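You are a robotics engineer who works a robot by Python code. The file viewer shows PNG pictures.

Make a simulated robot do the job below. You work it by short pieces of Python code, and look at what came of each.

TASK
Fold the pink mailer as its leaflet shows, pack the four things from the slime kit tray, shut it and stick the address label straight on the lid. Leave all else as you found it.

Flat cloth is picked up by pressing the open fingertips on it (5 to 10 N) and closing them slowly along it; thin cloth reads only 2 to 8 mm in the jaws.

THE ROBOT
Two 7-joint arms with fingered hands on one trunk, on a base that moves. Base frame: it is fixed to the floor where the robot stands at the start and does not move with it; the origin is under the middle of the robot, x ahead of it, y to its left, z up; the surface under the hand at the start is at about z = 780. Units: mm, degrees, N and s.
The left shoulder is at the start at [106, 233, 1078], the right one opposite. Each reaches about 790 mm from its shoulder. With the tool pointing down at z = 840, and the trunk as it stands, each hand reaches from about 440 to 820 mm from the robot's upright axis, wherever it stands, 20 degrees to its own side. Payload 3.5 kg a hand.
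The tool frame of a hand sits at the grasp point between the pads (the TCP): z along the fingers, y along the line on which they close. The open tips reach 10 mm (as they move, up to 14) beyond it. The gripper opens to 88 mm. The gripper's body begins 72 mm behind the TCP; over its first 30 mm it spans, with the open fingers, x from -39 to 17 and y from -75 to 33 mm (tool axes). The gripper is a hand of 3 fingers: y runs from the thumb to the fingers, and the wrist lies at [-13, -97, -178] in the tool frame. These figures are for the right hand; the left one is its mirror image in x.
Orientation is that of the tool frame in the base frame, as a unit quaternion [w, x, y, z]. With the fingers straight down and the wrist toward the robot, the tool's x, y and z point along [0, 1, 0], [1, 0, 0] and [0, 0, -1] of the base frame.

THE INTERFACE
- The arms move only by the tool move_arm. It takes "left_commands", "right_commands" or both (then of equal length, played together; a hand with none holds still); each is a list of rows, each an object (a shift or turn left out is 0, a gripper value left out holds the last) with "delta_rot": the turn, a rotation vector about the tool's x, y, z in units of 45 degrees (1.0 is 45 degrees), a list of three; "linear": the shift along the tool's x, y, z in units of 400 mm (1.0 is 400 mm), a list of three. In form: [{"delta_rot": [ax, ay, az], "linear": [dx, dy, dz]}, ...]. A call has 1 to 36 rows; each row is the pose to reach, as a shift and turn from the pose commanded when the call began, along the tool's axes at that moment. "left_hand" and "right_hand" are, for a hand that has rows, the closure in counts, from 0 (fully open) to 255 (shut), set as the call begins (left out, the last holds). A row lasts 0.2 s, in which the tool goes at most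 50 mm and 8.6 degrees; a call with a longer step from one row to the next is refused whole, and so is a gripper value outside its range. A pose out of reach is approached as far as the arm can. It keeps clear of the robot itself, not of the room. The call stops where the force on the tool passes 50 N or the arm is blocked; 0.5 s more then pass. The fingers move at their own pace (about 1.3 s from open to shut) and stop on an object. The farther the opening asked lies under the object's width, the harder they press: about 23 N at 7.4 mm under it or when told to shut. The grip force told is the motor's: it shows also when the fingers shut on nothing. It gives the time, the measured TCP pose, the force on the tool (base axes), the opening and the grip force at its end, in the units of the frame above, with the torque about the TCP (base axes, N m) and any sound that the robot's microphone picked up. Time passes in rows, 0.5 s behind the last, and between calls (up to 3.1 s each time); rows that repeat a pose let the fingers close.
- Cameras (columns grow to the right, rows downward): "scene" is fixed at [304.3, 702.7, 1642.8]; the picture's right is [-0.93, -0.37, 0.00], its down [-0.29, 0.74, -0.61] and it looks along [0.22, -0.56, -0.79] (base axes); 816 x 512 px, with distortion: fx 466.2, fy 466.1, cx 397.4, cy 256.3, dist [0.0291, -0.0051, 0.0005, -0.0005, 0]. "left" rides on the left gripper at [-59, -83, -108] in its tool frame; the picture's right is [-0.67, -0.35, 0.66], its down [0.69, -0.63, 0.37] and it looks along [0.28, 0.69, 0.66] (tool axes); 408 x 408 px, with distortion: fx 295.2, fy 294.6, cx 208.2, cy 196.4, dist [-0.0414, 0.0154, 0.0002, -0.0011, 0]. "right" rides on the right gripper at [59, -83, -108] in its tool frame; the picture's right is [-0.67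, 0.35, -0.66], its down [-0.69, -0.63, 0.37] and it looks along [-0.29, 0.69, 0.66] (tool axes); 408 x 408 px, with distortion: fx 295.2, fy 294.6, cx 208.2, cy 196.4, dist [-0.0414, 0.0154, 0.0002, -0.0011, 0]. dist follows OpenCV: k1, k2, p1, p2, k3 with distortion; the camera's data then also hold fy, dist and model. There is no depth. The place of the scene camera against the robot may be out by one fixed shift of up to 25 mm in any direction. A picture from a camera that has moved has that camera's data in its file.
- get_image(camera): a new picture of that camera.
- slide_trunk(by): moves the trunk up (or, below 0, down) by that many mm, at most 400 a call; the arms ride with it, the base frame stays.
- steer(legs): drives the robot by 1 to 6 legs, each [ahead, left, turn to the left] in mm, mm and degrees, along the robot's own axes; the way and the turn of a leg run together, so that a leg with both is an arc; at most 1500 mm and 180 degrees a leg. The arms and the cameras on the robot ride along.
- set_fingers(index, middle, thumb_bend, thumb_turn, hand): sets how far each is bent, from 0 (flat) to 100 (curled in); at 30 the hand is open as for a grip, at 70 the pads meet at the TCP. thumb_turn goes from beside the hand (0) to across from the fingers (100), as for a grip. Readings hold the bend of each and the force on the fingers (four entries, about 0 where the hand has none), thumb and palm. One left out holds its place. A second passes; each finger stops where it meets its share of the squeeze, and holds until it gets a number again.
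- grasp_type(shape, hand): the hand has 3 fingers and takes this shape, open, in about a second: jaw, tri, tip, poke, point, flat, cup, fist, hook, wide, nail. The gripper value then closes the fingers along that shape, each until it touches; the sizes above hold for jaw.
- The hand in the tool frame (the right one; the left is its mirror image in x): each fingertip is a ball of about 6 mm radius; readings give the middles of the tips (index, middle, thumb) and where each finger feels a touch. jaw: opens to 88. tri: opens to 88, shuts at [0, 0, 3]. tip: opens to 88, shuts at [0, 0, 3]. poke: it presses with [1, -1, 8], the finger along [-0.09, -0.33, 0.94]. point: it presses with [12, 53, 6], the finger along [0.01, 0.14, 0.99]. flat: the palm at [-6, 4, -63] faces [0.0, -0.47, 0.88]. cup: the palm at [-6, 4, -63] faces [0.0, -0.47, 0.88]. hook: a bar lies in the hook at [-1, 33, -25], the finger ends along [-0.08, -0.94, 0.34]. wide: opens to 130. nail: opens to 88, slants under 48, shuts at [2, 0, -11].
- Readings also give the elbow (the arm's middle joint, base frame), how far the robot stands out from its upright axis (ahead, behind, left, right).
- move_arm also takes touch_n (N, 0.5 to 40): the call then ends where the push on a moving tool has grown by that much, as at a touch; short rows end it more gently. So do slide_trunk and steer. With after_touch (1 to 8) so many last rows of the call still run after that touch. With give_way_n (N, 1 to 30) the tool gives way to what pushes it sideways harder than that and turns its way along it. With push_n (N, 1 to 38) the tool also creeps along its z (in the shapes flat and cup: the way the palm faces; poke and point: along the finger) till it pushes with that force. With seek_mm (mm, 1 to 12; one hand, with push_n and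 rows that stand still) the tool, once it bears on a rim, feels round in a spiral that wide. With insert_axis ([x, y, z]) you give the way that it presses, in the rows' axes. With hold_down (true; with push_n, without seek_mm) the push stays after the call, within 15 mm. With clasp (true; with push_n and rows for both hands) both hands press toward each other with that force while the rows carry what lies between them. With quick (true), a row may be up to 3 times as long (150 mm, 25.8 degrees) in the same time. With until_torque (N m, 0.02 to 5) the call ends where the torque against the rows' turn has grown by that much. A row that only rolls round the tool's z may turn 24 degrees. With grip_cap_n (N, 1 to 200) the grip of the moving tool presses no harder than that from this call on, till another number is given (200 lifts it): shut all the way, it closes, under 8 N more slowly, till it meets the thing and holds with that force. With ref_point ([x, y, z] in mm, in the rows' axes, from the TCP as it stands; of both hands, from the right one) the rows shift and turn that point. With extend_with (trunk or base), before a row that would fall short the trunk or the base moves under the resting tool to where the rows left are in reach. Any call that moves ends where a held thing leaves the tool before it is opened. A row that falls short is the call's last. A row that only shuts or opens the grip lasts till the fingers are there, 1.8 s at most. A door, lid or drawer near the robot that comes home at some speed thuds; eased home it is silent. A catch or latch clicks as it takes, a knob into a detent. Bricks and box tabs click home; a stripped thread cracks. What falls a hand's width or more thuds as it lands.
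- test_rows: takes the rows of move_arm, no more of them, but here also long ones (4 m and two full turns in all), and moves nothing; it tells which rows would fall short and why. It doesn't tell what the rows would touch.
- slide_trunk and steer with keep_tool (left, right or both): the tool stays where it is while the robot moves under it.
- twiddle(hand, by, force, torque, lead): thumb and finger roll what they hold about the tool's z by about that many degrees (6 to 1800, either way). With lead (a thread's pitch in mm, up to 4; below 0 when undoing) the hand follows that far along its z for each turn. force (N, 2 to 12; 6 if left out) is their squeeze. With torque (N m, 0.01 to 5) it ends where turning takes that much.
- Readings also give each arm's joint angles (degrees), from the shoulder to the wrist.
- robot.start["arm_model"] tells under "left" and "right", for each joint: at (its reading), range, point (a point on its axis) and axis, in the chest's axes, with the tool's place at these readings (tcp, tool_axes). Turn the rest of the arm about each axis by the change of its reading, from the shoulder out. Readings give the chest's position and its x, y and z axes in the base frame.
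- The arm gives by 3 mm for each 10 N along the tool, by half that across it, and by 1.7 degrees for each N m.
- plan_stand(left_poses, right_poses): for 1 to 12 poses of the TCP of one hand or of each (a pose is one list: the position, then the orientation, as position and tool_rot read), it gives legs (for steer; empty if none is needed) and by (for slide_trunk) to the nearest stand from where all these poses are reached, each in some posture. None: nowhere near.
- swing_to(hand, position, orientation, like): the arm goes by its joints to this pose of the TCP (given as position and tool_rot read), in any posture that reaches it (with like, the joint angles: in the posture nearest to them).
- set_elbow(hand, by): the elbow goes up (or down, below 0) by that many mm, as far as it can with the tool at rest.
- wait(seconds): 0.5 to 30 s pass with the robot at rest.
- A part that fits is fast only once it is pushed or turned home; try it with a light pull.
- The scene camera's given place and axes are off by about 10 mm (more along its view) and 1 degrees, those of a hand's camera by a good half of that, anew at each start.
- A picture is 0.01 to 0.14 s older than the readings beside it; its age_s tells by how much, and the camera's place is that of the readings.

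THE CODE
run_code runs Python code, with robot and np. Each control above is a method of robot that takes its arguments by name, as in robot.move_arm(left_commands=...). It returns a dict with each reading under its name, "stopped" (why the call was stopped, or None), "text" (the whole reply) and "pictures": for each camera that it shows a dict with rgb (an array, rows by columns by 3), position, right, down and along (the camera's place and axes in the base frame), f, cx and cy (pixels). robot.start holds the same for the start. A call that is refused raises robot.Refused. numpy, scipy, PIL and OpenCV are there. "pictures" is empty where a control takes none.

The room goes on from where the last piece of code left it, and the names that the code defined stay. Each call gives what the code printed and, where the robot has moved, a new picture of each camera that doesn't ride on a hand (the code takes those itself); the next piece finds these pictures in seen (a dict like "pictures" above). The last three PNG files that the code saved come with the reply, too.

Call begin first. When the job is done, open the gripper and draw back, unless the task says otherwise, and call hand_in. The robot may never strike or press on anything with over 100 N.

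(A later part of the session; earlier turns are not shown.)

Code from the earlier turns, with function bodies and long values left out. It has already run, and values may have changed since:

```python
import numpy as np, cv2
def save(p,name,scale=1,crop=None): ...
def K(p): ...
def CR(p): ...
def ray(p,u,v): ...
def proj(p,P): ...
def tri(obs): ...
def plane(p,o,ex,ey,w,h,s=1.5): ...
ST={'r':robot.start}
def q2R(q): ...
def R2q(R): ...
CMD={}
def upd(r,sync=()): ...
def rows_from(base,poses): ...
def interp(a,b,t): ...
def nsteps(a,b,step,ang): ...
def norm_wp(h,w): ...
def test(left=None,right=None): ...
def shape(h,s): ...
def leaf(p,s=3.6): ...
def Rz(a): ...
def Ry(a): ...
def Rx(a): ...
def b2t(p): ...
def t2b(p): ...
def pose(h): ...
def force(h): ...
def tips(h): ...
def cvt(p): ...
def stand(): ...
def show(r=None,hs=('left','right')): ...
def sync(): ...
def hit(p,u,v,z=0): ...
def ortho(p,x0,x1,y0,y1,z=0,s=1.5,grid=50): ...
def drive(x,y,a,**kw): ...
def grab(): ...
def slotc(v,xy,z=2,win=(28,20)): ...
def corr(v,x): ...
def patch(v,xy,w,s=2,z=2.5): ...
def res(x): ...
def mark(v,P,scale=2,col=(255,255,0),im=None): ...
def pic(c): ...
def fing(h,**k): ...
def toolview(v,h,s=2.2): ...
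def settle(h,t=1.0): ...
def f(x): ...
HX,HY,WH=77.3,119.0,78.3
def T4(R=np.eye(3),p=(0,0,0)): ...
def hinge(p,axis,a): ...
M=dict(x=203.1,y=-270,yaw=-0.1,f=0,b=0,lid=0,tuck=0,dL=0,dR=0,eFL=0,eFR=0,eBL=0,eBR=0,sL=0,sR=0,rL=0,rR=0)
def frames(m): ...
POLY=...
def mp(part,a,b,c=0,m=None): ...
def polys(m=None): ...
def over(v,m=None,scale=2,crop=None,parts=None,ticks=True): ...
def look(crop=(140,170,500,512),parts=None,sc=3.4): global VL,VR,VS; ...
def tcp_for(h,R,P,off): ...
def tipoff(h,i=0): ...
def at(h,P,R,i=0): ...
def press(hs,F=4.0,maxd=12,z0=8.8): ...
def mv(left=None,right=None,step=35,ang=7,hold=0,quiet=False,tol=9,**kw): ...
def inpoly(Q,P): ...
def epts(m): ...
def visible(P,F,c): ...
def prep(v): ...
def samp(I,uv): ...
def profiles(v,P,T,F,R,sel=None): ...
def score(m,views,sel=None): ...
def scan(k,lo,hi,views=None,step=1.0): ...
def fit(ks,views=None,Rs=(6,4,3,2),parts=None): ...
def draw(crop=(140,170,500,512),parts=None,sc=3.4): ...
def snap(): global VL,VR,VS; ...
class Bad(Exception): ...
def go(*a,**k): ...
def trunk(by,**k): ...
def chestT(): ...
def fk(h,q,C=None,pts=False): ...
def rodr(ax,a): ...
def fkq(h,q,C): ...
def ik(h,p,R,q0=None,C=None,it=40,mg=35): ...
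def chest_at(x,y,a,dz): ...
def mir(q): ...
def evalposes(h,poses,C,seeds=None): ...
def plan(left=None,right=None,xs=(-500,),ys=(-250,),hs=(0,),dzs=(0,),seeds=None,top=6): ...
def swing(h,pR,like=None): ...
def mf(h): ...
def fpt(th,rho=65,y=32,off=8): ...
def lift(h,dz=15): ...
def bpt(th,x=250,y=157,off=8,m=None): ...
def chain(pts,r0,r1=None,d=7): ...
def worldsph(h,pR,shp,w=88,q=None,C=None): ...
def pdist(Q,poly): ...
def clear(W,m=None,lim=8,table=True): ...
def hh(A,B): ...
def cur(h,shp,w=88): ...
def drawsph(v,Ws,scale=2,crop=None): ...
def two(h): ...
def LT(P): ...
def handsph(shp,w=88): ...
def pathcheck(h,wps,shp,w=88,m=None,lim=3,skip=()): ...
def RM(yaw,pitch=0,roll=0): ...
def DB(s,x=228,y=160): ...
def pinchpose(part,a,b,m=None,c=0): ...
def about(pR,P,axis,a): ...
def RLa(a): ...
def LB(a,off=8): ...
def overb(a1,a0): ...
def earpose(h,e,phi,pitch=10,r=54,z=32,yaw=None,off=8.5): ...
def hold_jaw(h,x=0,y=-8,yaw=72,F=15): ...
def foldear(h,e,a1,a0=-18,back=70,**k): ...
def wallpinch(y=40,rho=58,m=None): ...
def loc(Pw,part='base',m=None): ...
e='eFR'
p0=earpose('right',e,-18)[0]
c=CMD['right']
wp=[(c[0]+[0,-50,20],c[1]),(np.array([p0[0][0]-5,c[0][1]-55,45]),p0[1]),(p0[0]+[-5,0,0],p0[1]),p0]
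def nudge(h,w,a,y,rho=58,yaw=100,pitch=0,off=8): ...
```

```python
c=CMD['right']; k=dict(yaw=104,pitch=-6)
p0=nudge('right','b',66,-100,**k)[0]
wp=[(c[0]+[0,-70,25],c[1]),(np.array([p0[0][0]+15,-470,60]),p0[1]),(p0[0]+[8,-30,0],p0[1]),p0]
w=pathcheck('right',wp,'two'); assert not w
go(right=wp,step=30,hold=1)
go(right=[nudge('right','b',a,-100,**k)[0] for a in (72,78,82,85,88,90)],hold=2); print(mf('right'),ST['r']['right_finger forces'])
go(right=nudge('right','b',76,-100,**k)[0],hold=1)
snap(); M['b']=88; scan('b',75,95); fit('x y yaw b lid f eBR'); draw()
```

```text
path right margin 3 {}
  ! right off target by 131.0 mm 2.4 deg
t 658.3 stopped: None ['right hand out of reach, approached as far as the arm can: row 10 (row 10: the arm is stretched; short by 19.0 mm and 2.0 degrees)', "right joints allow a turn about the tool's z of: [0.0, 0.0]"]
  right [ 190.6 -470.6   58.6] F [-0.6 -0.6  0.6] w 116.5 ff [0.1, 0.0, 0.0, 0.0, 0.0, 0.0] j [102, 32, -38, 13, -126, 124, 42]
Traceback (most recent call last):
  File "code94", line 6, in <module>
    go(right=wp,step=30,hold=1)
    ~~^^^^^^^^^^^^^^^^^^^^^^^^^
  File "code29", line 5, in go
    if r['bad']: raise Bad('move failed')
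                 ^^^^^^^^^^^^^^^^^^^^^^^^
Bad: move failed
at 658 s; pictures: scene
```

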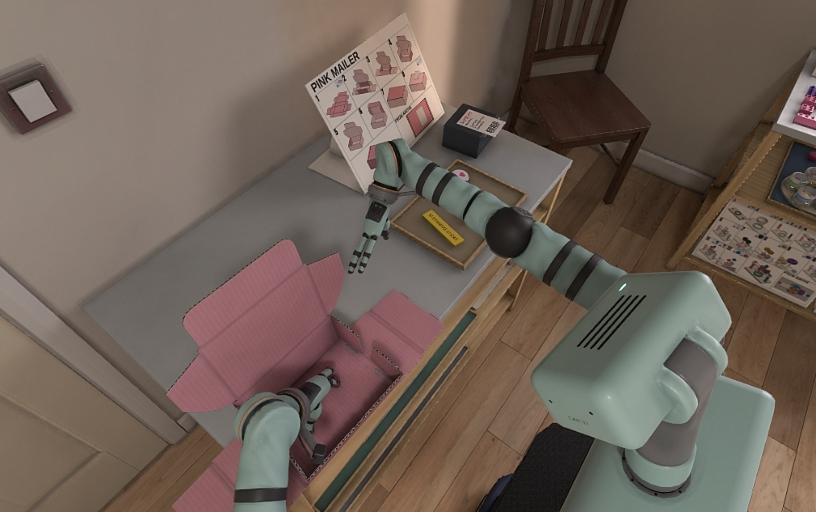

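```python
k=dict(yaw=98,pitch=-8)
p0=nudge('right','b',70,-101,**k)[0]; print(p0[0])
wp=[(p0[0]+[0,-95,8],p0[1]),(p0[0]+[0,-30,0],p0[1]),p0]
w=pathcheck('right',wp,'two'); test(right=wp)
if not w:
    go(right=wp,step=25,hold=1)
    go(right=[nudge('right','b',a,-101,**k)[0] for a in (74,78,82,85,88,90)],hold=2); print(mf('right'),ST['r']['right_finger forces'])
    go(right=nudge('right','b',76,-101,**k)[0],hold=1)
    snap(); M['b']=88; scan('b',75,95); fit('x y yaw b lid f eBR'); draw()
```

```text
[ 178.9 -346.5   23.1]
path right margin 18 {}
every row is in reach
right fingertips at the last pose, as now bent (base frame): [[581.0, 337.0, 836.0], [602.0, 341.0, 834.0], [569.0, 212.0, 796.0]]
[1.6 0.4 0.7] [1.1, 0.0, 0.0, 0.1, 0.0, 0.0]
scan b [(91.0, 65.4)]
fit {'x': (59.6, 0.1), 'y': (-165.3, 0.2), 'yaw': (-2.4, 0.0), 'b': (90.0, 0.1), 'lid': (2.4, 0.2), 'f': (80.4, 0.1), 'eBR': (93.9, 0.6)} n 1121 med 0.24
at 667 s; pictures: scene, a.png, b.png
```

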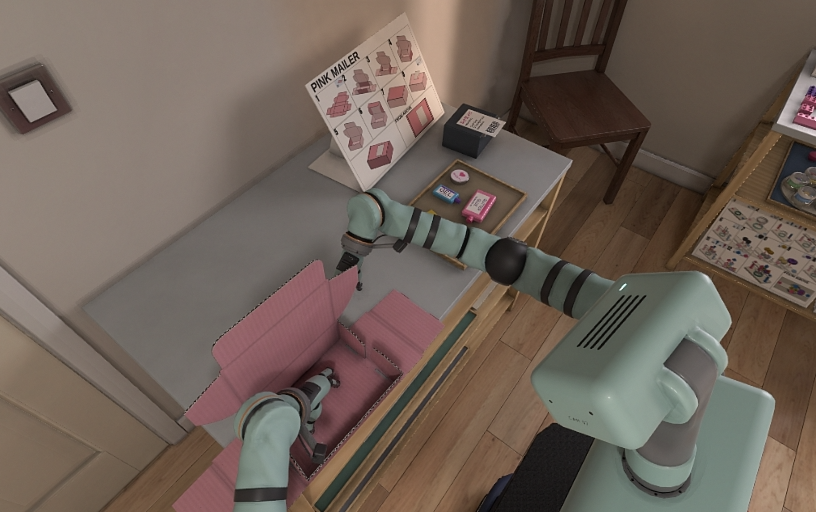

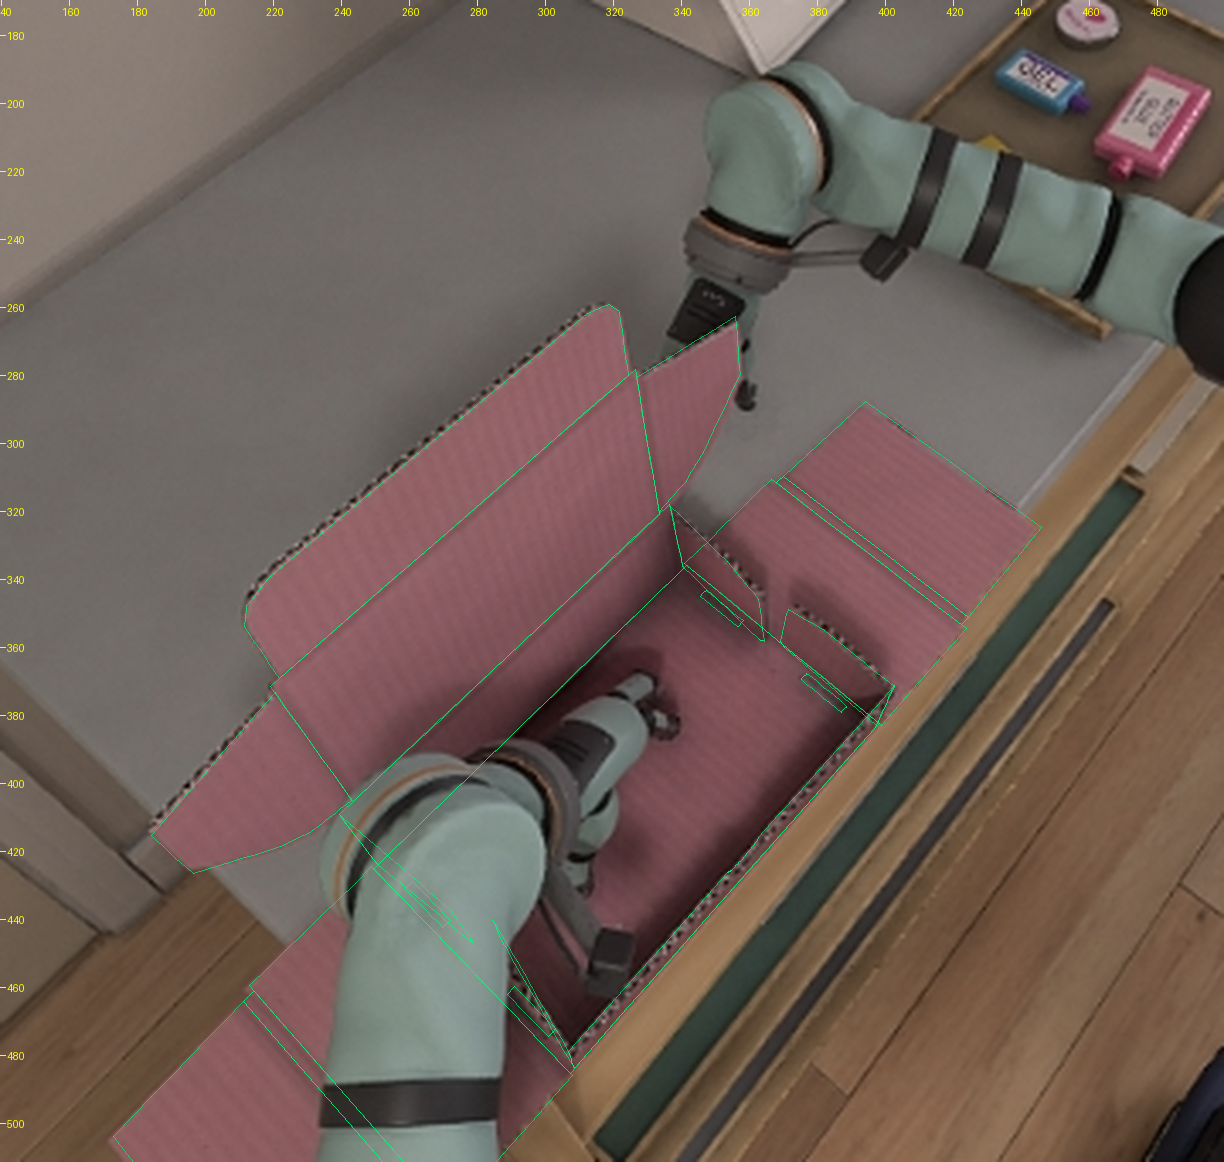

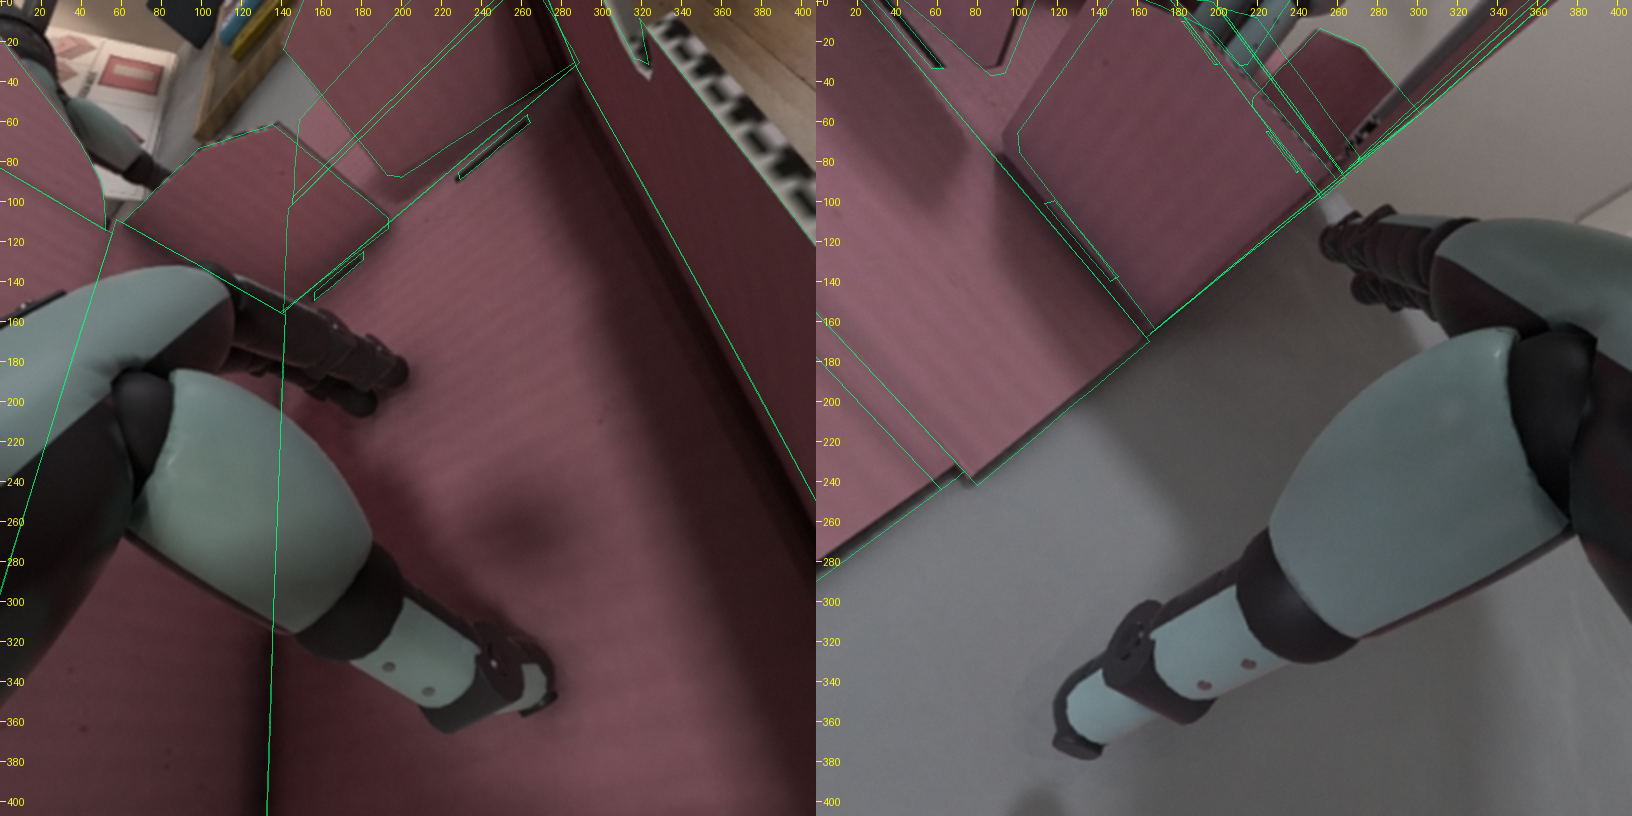

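```python
def lead(h,P,R_,n):
    T=[tipoff(h,0),tipoff(h,1)]; d=[(R_@t)@n for t in T]; t=T[int(np.argmin(d))]
    return (P-R_@t,R_)
c=CMD['right']; R_=RM(75,-10); n=frames(M)['lid'][:3,2]
q=lambda off: lead('right',mp('lid',215,-92,off),R_,n)
wp=[(c[0]+[0,-105,12],c[1]),(np.array([70,-470,100]),R_),(q(30)[0]+[0,-60,0],R_),q(20),q(10)]
w=pathcheck('right',wp,'two'); test(right=wp)
if not w:
    go(right=wp,step=30,hold=1)
    go(right=q(1.5),step=3,hold=2); print(mf('right'))
    go(right=q(25),step=10,hold=1)
    snap(); fit('x y yaw b lid f eBR dR'); draw()
```

```text
path right margin 33 {('mid', 'lid'): 3}
every row is in reach
right fingertips at the last pose, as now bent (base frame): [[524.0, 360.0, 923.0], [545.0, 357.0, 921.0], [465.0, 252.0, 878.0]]
at 669 s; pictures: scene
```

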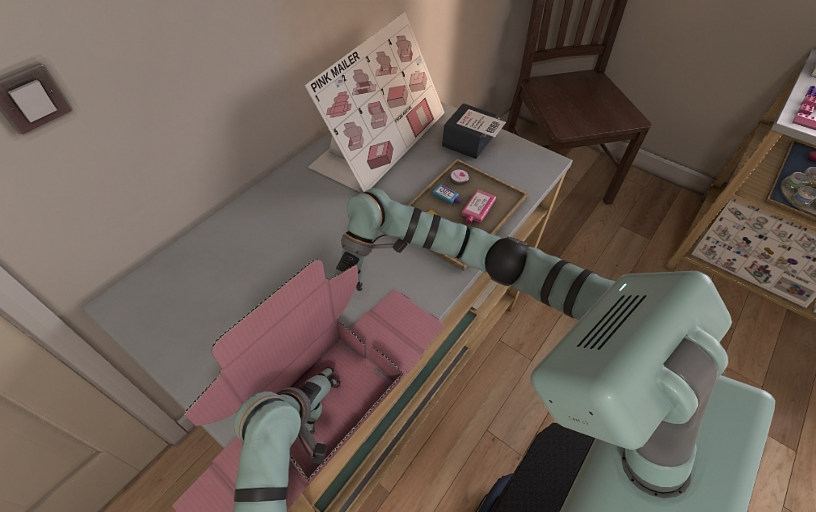

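```python
go(right=wp,step=30,hold=1)
go(right=q(2),step=3,hold=2); print(mf('right'))
go(right=q(25),step=10,hold=1)
snap(); fit('x y yaw b lid f eBR dR')
k=dict(yaw=78,pitch=0)
c=CMD['right']
p0=nudge('right','f',70,-92,**k)[0]; print(p0[0])
wp=[(np.array([p0[0][0]-5,p0[0][1]-30,125]),p0[1]),(p0[0]+[-5,0,0],p0[1]),p0]
w=pathcheck('right',wp,'two'); test(right=wp)
```

```text
[ 0.1 -0.1 -0.3]
fit {'x': (61.6, 0.1), 'y': (-164.8, 0.1), 'yaw': (-2.5, 0.1), 'b': (91.8, 0.2), 'lid': (0.5, 0.3), 'f': (79.1, 0.1), 'eBR': (92.7, 0.5), 'dR': (2.0, 0.6)} n 1202 med 0.26
[ -78.  -336.3   36.8]
path right margin 12 {}
every row is in reach
right fingertips at the last pose, as now bent (base frame): [[365.0, 413.0, 840.0], [386.0, 410.0, 836.0], [309.0, 297.0, 816.0]]
at 679 s; pictures: scene
```

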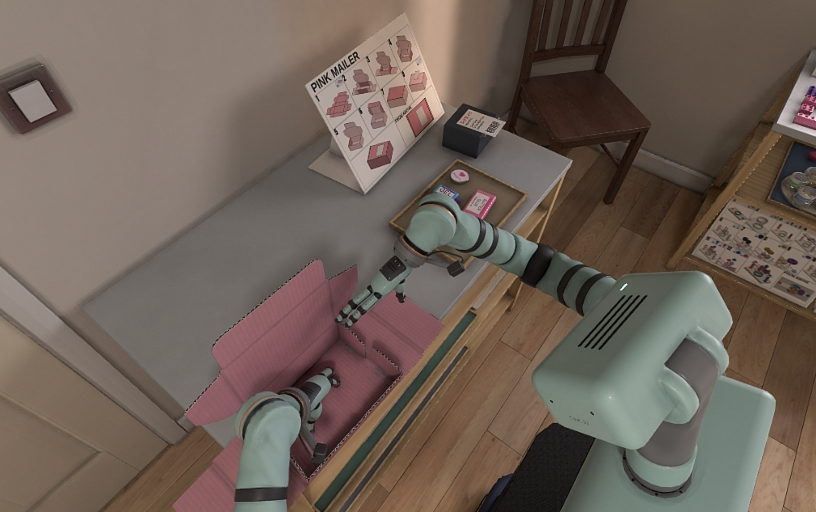

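```python
M.update(x=60,y=-164.8,yaw=-2.4,b=90,lid=1,dR=0)
fit('b lid tuck dR dL'); print(tips('right'), loc(tips('right')[1]))
draw()
```

```text
fit {'b': (90.8, 0.2), 'lid': (1.5, 0.4), 'tuck': (0.6, 0.7), 'dR': (1.9, 0.6), 'dL': (-1.6, 0.6)} n 1150 med 0.32
[[  78.6 -264.1  142.4]
 [  99.  -260.9  140.2]
 [  52.5 -384.4   97.7]] [ 43.  -94.4 138.4]
at 679 s; pictures: a.png, b.png
```

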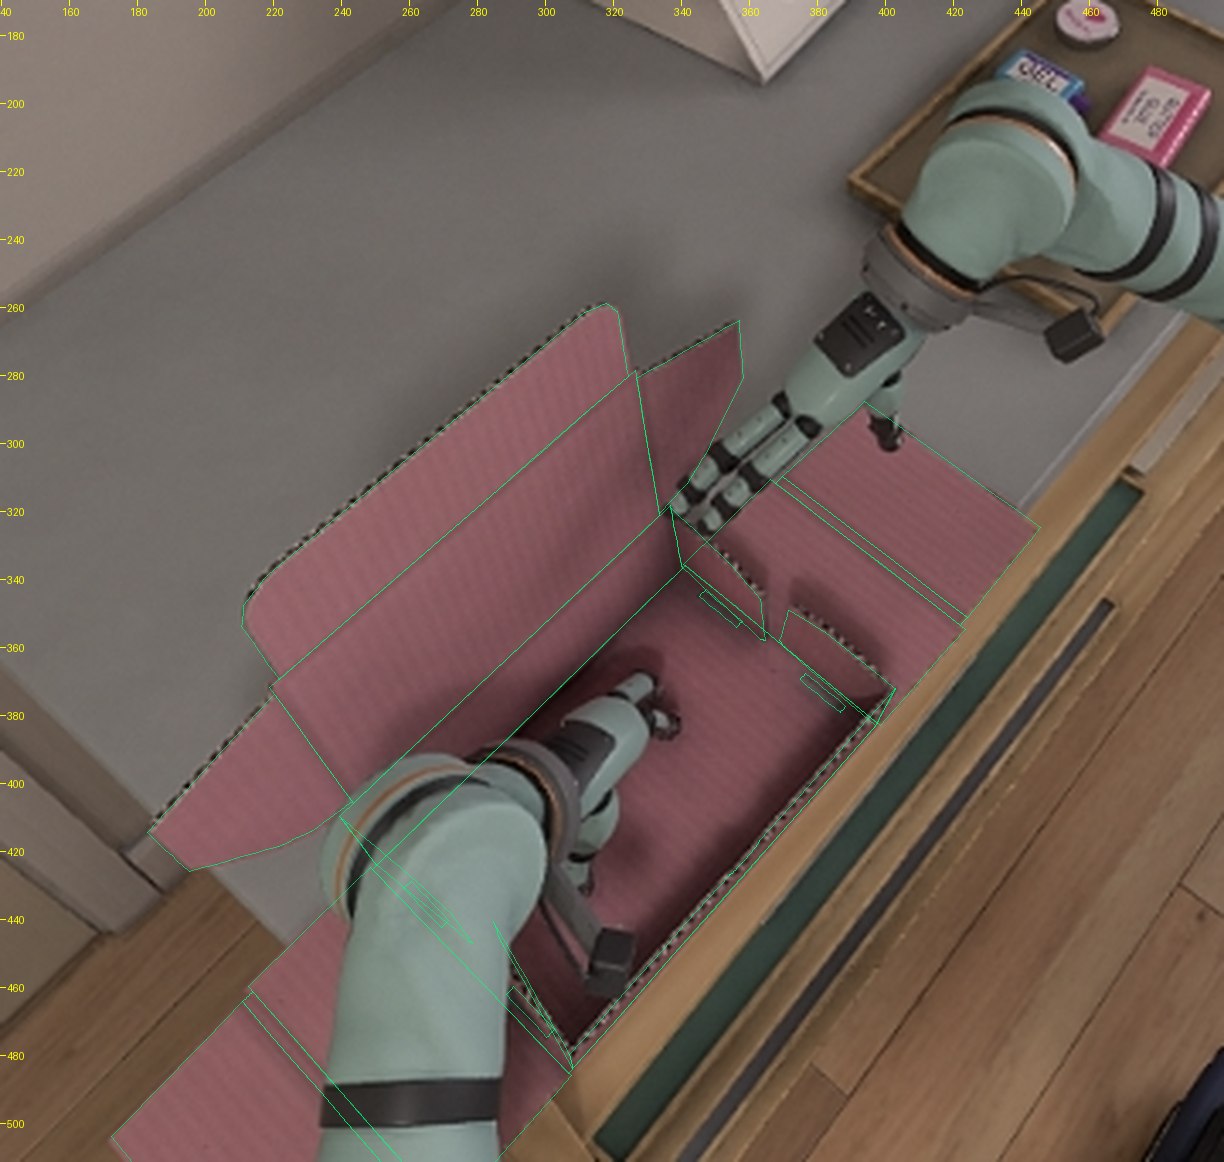

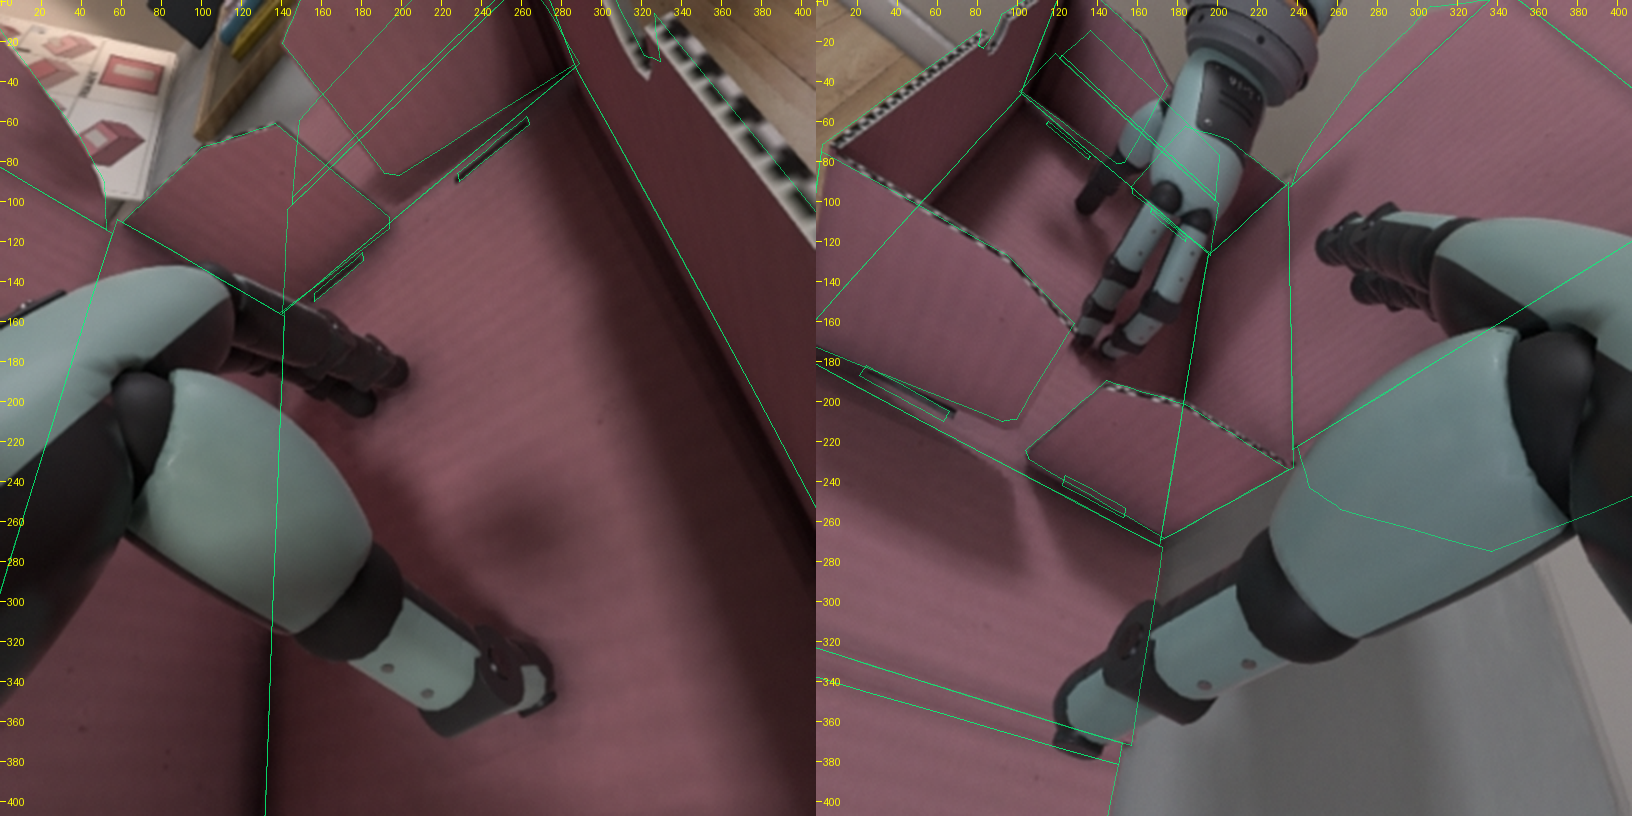

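```python
print(CMD['right'][0],pose('right')[0])
def sy(h): CMD[h]=pose(h)
sy('right')
n=frames(M)['lid'][:3,2]; R_=RM(75,-10)
go(right=q(12),step=10,hold=1); print(loc(tips('right')[1]),CMD['right'][0]-pose('right')[0])
go(right=q(1),step=3,hold=2); print(loc(tips('right')[1]),mf('right'))
go(right=q(25),step=10,hold=1)
snap(); fit('b lid tuck dR dL')
```

```text
[  71.5 -337.8  106.3] [  65.7 -339.7  108.1]
[ 62.4 -92.2 136.7] [-0.6  0.2  0.4]
[ 72.5 -90.2 137.1] [-0.1  0.2  0.2]
fit {'b': (89.2, 0.2), 'lid': (-0.1, 0.4), 'tuck': (2.8, 0.6), 'dR': (1.2, 0.6), 'dL': (-1.3, 0.5)} n 1197 med 0.26
at 685 s; pictures: scene
```

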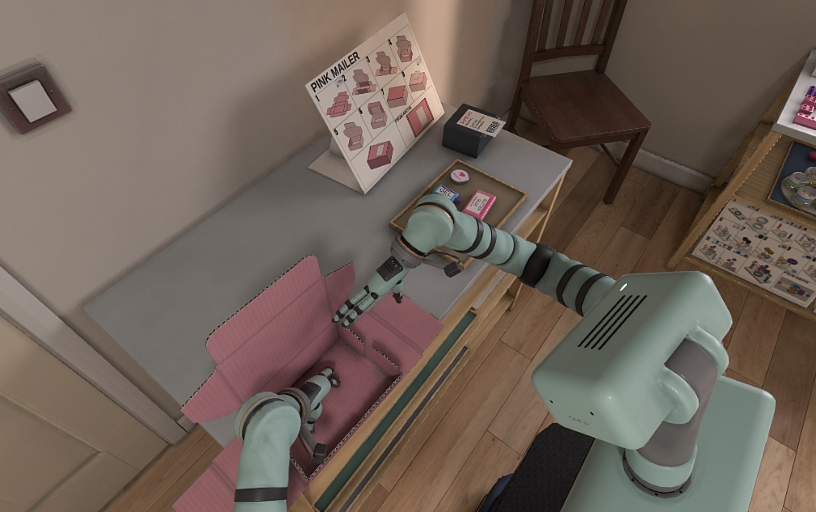

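```python
k=dict(yaw=78,pitch=0)
p0=nudge('right','f',70,-92,**k)[0]
wp=[(np.array([p0[0][0]-5,p0[0][1]-30,125]),p0[1]),(p0[0]+[-5,0,0],p0[1]),p0]
w=pathcheck('right',wp,'two'); assert not w
go(right=wp,step=30,hold=1); print(CMD['right'][0]-pose('right')[0])
go(right=[nudge('right','f',a,-92,**k)[0] for a in (74,78,82,85,88)],hold=2); print(mf('right'),ST['r']['right_finger forces'])
go(right=nudge('right','f',70,-92,**k)[0],hold=1)
snap(); M['f']=88; fit('x y yaw f eFR eFL eBL'); draw()
for y in (30,36,42):
  for yaw in (-72,-60):
    for w_ in (88,60):
        pR=(mp('base',0,y,8),RM(yaw,-1.5)); W=worldsph('left',pR,'jaw',w_)
        out_=[c for c in clear(W,M,8) if c[1] not in('base','table')]
        sw=min([99]+[c[2] for r in range(40,181,10) for c in clear(W,{**M,'sR':90,'rR':r},40) if c[1]=='rR'])
        print(y,yaw,w_,out_,'sweep',sw)
```

```text
path right margin 12 {}
[-1.2  0.6  1.3]
[-0.3  0.3  0.7] [0.1, 0.2, 0.1, 0.1, 0.0, 0.0]
fit {'x': (59.9, 0.1), 'y': (-164.3, 0.2), 'yaw': (-2.4, 0.0), 'f': (86.9, 0.1), 'eFR': (90.7, 0.8), 'eFL': (103.7, 0.8), 'eBL': (93.8, 1.7)} n 1012 med 0.24
30 -72 88 [] sweep 23
30 -72 60 [] sweep 28
30 -60 88 [] sweep 26
30 -60 60 [] sweep 30
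36 -72 88 [] sweep 28
36 -72 60 [] sweep 34
36 -60 88 [] sweep 31
36 -60 60 [] sweep 36
42 -72 88 [('thumb', 'eFL', 4)] sweep 34
42 -72 60 [] sweep 39
42 -60 88 [] sweep 36
42 -60 60 [] sweep 99
at 694 s; pictures: scene, a.png, b.png
```

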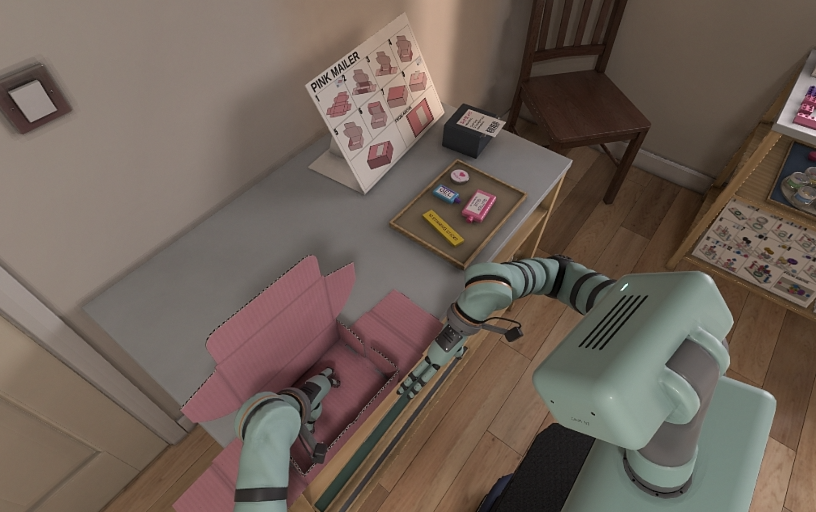

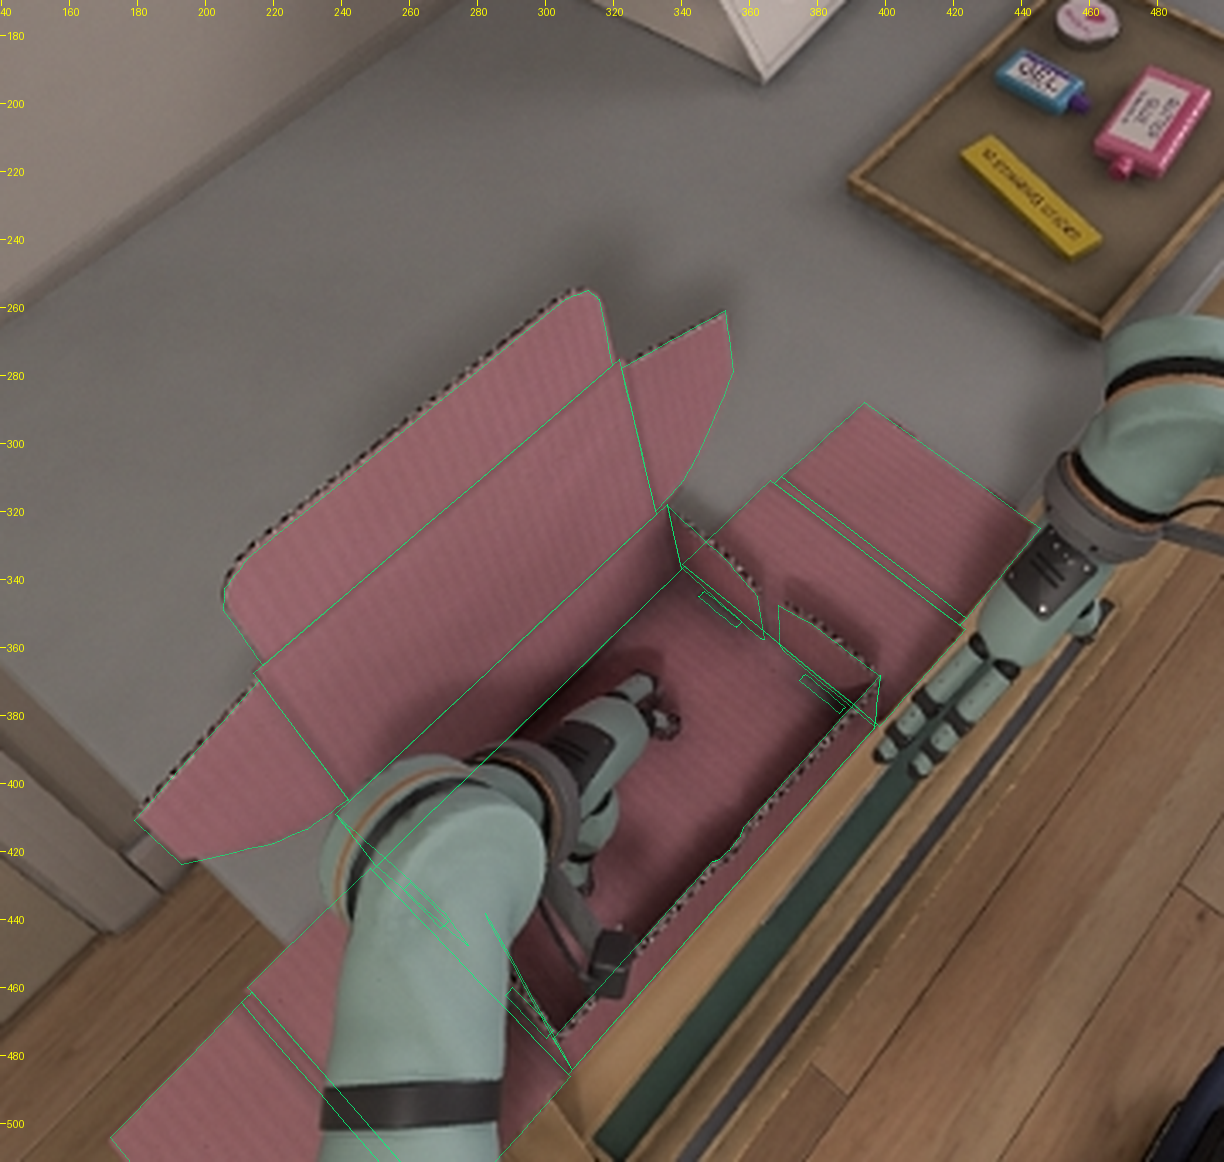

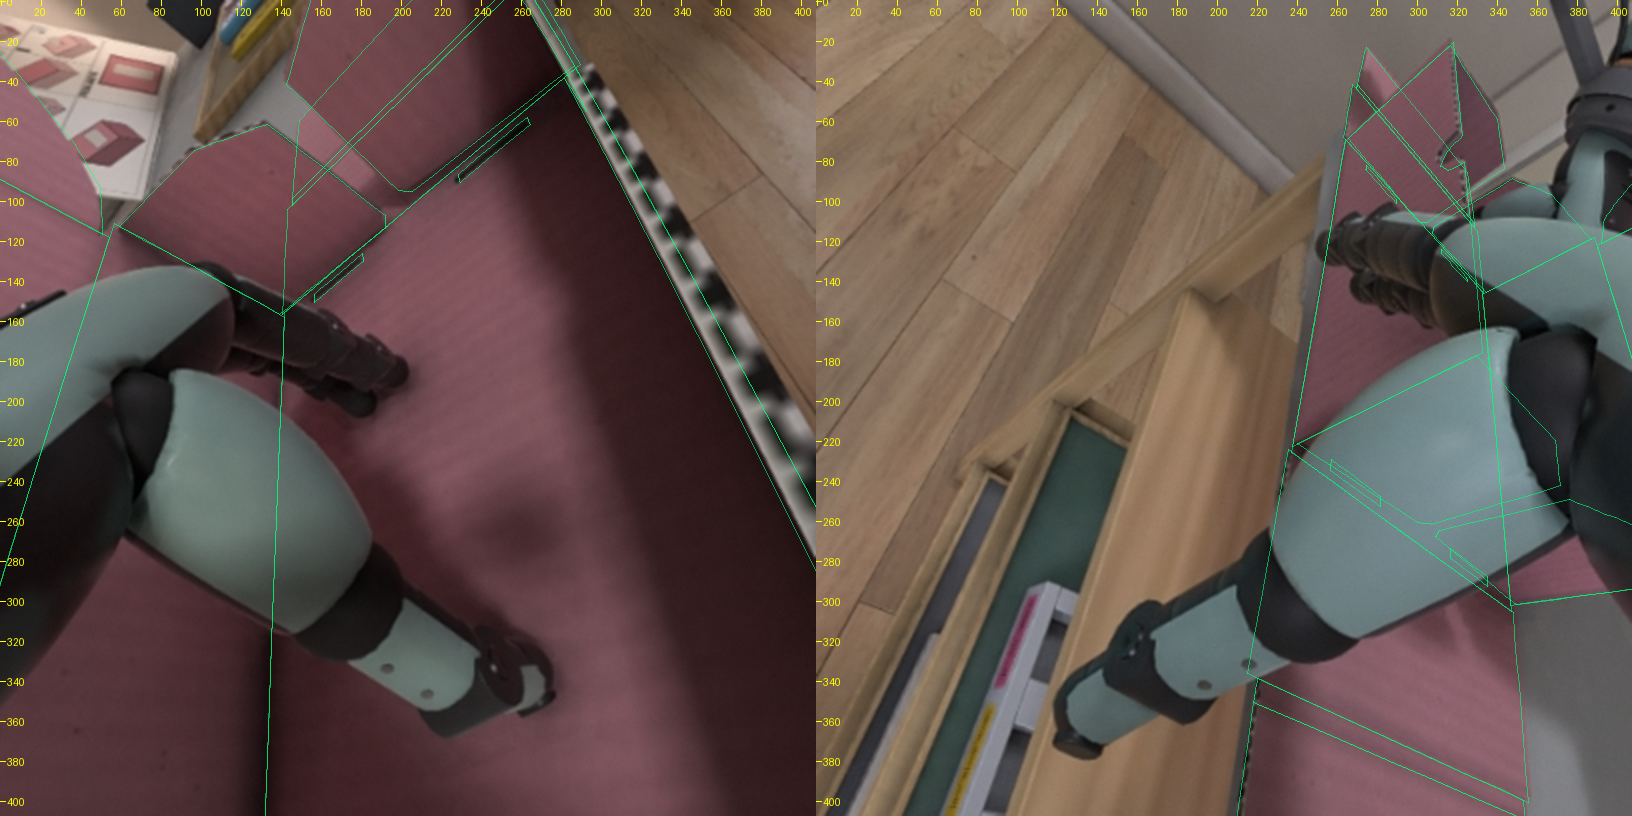

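```python
def sidetip(h,s,x,rad=140,off=8,r=0):
    S='R' if h=='right' else 'L'; sg=-1 if S=='R' else 1
    m={**M,'s'+S:s,'r'+S:r}
    return mp('r'+S,x,sg*(119+rad),-off,m),-frames(m)['r'+S][:3,2],m
def liftpose(h,s,x,yaw,pitch,rad=140,off=8,r=0,i=None):
    P,n,m=sidetip(h,s,x,rad,off,r); R_=RM(yaw,pitch)
    return (lead(h,P,R_,n) if i is None else at(h,P,R_,i)),m
def rollpose(h,r,pitch,d=50,x=0,w=100,s=90):
    # jaw hand: finger tips on the inner panel at distance d from its hinge; w = tip distance
    S='R' if h=='right' else 'L'; sg=-1 if S=='R' else 1
    m={**M,'s'+S:s,'r'+S:r}; P=mp('r'+S,x,sg*(203.8+d),-7.5,m); R_=RM(-90*sg,pitch)
    return (P-R_@np.array([0,w/2,2.5]),R_),m
L1=[liftpose('right',0,-58,55,-20,off=14,i=1),liftpose('right',20,-50,55,-20),liftpose('right',45,-30,70,-20),liftpose('right',70,0,90,-20),liftpose('right',90,0,90,-20),liftpose('right',90,0,90,-20,r=30)]
L2=[rollpose('right',0,-40,s=55),rollpose('right',0,-40),rollpose('right',45,-40),rollpose('right',90,-38,w=79),rollpose('right',135,-10,w=55),rollpose('right',180,0,45,w=21)]
for pR,m in L1: print(pR[0],clear(worldsph('right',pR,'two'),m,5))
for (pR,m),w_ in zip(L2,(88,88,88,67,43,9)): print(pR[0],clear(worldsph('right',pR,'jaw',w_),m,5))
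Lp=[(mp('base',0,26,5),RM(-72,-1.5))]
o=plan(Lp,[p for p,m in L1+L2],xs=(-620,-560,-500),ys=(-220,-290,-360),hs=(-10,0,10),dzs=(-100,-50),top=8)
```

```text
[ -63.4 -477.   -57.6] [('mid', 'rR', -2), ('mid', 'table', 2)]
[ -35.  -475.9   -4.8] [('idx', 'rR', 1), ('mid', 'rR', 3)]
[ -17.5 -455.    49.8] [('idx', 'rR', 2), ('mid', 'rR', 0)]
[  40.2 -416.    85.2] [('mid', 'rR', 0)]
[  42.2 -368.6   96.4] [('mid', 'rR', 0)]
[  43.5 -338.3   92.8] [('mid', 'rR', 0)]
[  49.8 -406.5   77.7] [('idx', 'rR', 0), ('mid', 'rR', 0)]
[  52.9 -330.6  106.4] [('idx', 'rR', 0), ('mid', 'rR', 0)]
[  54.6 -290.6   96.5] [('idx', 'rR', 0), ('mid', 'rR', 0)]
[  55.8 -261.3   69.8] [('idx', 'rR', 0), ('mid', 'rR', 0), ('thumb', 'sR', 0)]
[  55.7 -264.1   50.2] [('idx', 'rR', 0), ('mid', 'rR', 0), ('thumb', 'sR', 0), ('thumb', 'tR', 4)]
[  55.1 -279.7   37.6] [('idx', 'eFR', 3), ('idx', 'rR', 0), ('mid', 'eBR', 0), ('mid', 'rR', 0), ('thumb', 'eFR', 5), ('thumb', 'sR', 0), ('thumb', 'tR', 2)]
33 (-620, -220, 0, -100) {'left': (45, [91, 42, -45, 65, 118, -86, -13], [91, 42, -45, 65, 118, -86, -13]), 'right': (33, [32, 72, -13, 109, -94, 48, 135], [102, 40, -57, 56, -99, 91, 101])}
32 (-560, -220, -10, -50) {'left': (52, [64, 58, -35, 92, 111, -79, -6], [64, 58, -35, 92, 111, -79, -6]), 'right': (32, [83, 78, -93, 108, -22, 11, 92], [118, 27, -109, 54, -39, 63, 91])}
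31 (-560, -220, 0, -50) {'left': (54, [75, 42, -41, 79, 110, -82, -9], [75, 42, -41, 79, 110, -82, -9]), 'right': (31, [18, 67, -12, 113, -97, 44, 132], [88, 44, -56, 73, -101, 83, 111])}
28 (-560, -220, -10, -100) {'left': (46, [69, 63, -30, 98, 116, -85, 3], [69, 63, -30, 98, 116, -85, 3]), 'right': (28, [40, 62, -19, 115, -107, 56, 139], [103, 30, -57, 62, -101, 89, 107])}
28 (-620, -290, 0, -100) {'left': (43, [85, 47, -37, 66, 121, -93, -17], [85, 47, -37, 66, 121, -93, -17]), 'right': (28, [35, 49, -5, 115, -127, 70, 141], [101, 26, -43, 48, -118, 97, 101])}
27 (-560, -220, 10, -50) {'left': (43, [90, 30, -58, 63, 118, -75, -20], [90, 30, -58, 63, 118, -75, -20]), 'right': (27, [-9, 74, 6, 117, -81, 32, 125], [80, 62, -53, 87, -96, 77, 117])}
25 (-500, -220, -10, -50) {'left': (36, [57, 63, -33, 108, 107, -76, 3], [57, 63, -33, 108, 107, -76, 3]), 'right': (25, [25, 60, -18, 119, -109, 51, 134], [91, 34, -58, 78, -104, 82, 116])}
25 (-560, -290, 0, -50) {'left': (47, [72, 51, -40, 80, 117, -83, -16], [72, 51, -40, 80, 117, -83, -16]), 'right': (25, [21, 46, -7, 119, -128, 63, 139], [87, 29, -45, 67, -118, 90, 113])}
at 694 s; pictures: none, as the robot has not moved
```

```python
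go(left=(CMD['left'][0]+[0,0,125],None),right=(CMD['right'][0]+[-10,-60,40],None),step=25,hold=1)
drive(-560,-228,0)
snap(); fit('x y yaw f b')
hold_jaw('left',0,26,-72,14)
(pR,m)=liftpose('right',0,-62,50,-22,rad=143,off=17,i=1)
print(pR[0],clear(worldsph('right',pR,'two'),m,8))
back=-pR[1][:,1]*1.0; back[2]=0; back/=np.linalg.norm(back)
wp=[(pR[0]+back*55+[0,0,60],pR[1]),(pR[0]+back*45,pR[1]),pR]
pathcheck('right',wp,'two'); test(right=wp)
```

```text
stand [-559.8 -226.3    0. ] None
fit {'x': (60.4, 0.1), 'y': (-163.9, 0.1), 'yaw': (-2.4, 0.0), 'f': (86.9, 0.2), 'b': (89.2, 0.1)} n 1207 med 0.25
path left margin 38 {}
press left [  61.5 -137.9    3.8] [  71.8 -186.1   10. ] [ 0.7  3.5 12.4]
[0.0, 6.5, 0.0, 0.1, 6.0, 0.0]
[ -70.7 -473.2  -63.3] [('mid', 'rR', 4), ('mid', 'table', 6)]
path right margin 7 {}
every row is in reach
right fingertips at the last pose, as now bent (base frame): [[359.0, 249.0, 768.0], [377.0, 237.0, 766.0], [270.0, 182.0, 698.0]]
at 710 s; pictures: scene
```

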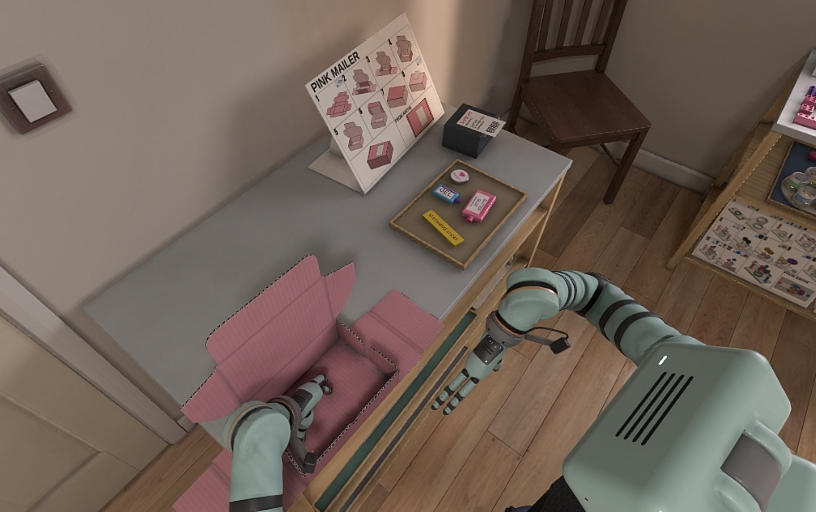

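```python
go(right=wp[:2],step=30,hold=1); print(CMD['right'][0]-pose('right')[0])
go(right=wp[2],step=10,hold=1,touch_n=4); print(tips('right'),mf('right'))
look()
```

```text
[-0.3  0.2 -2.2]
[[ -31.8 -417.5  -11. ]
 [ -11.9 -423.5  -12.2]
 [ -98.7 -506.5  -79.8]] [-0.  -0.6  0.1]
at 718 s; pictures: scene, a.png, b.png
```

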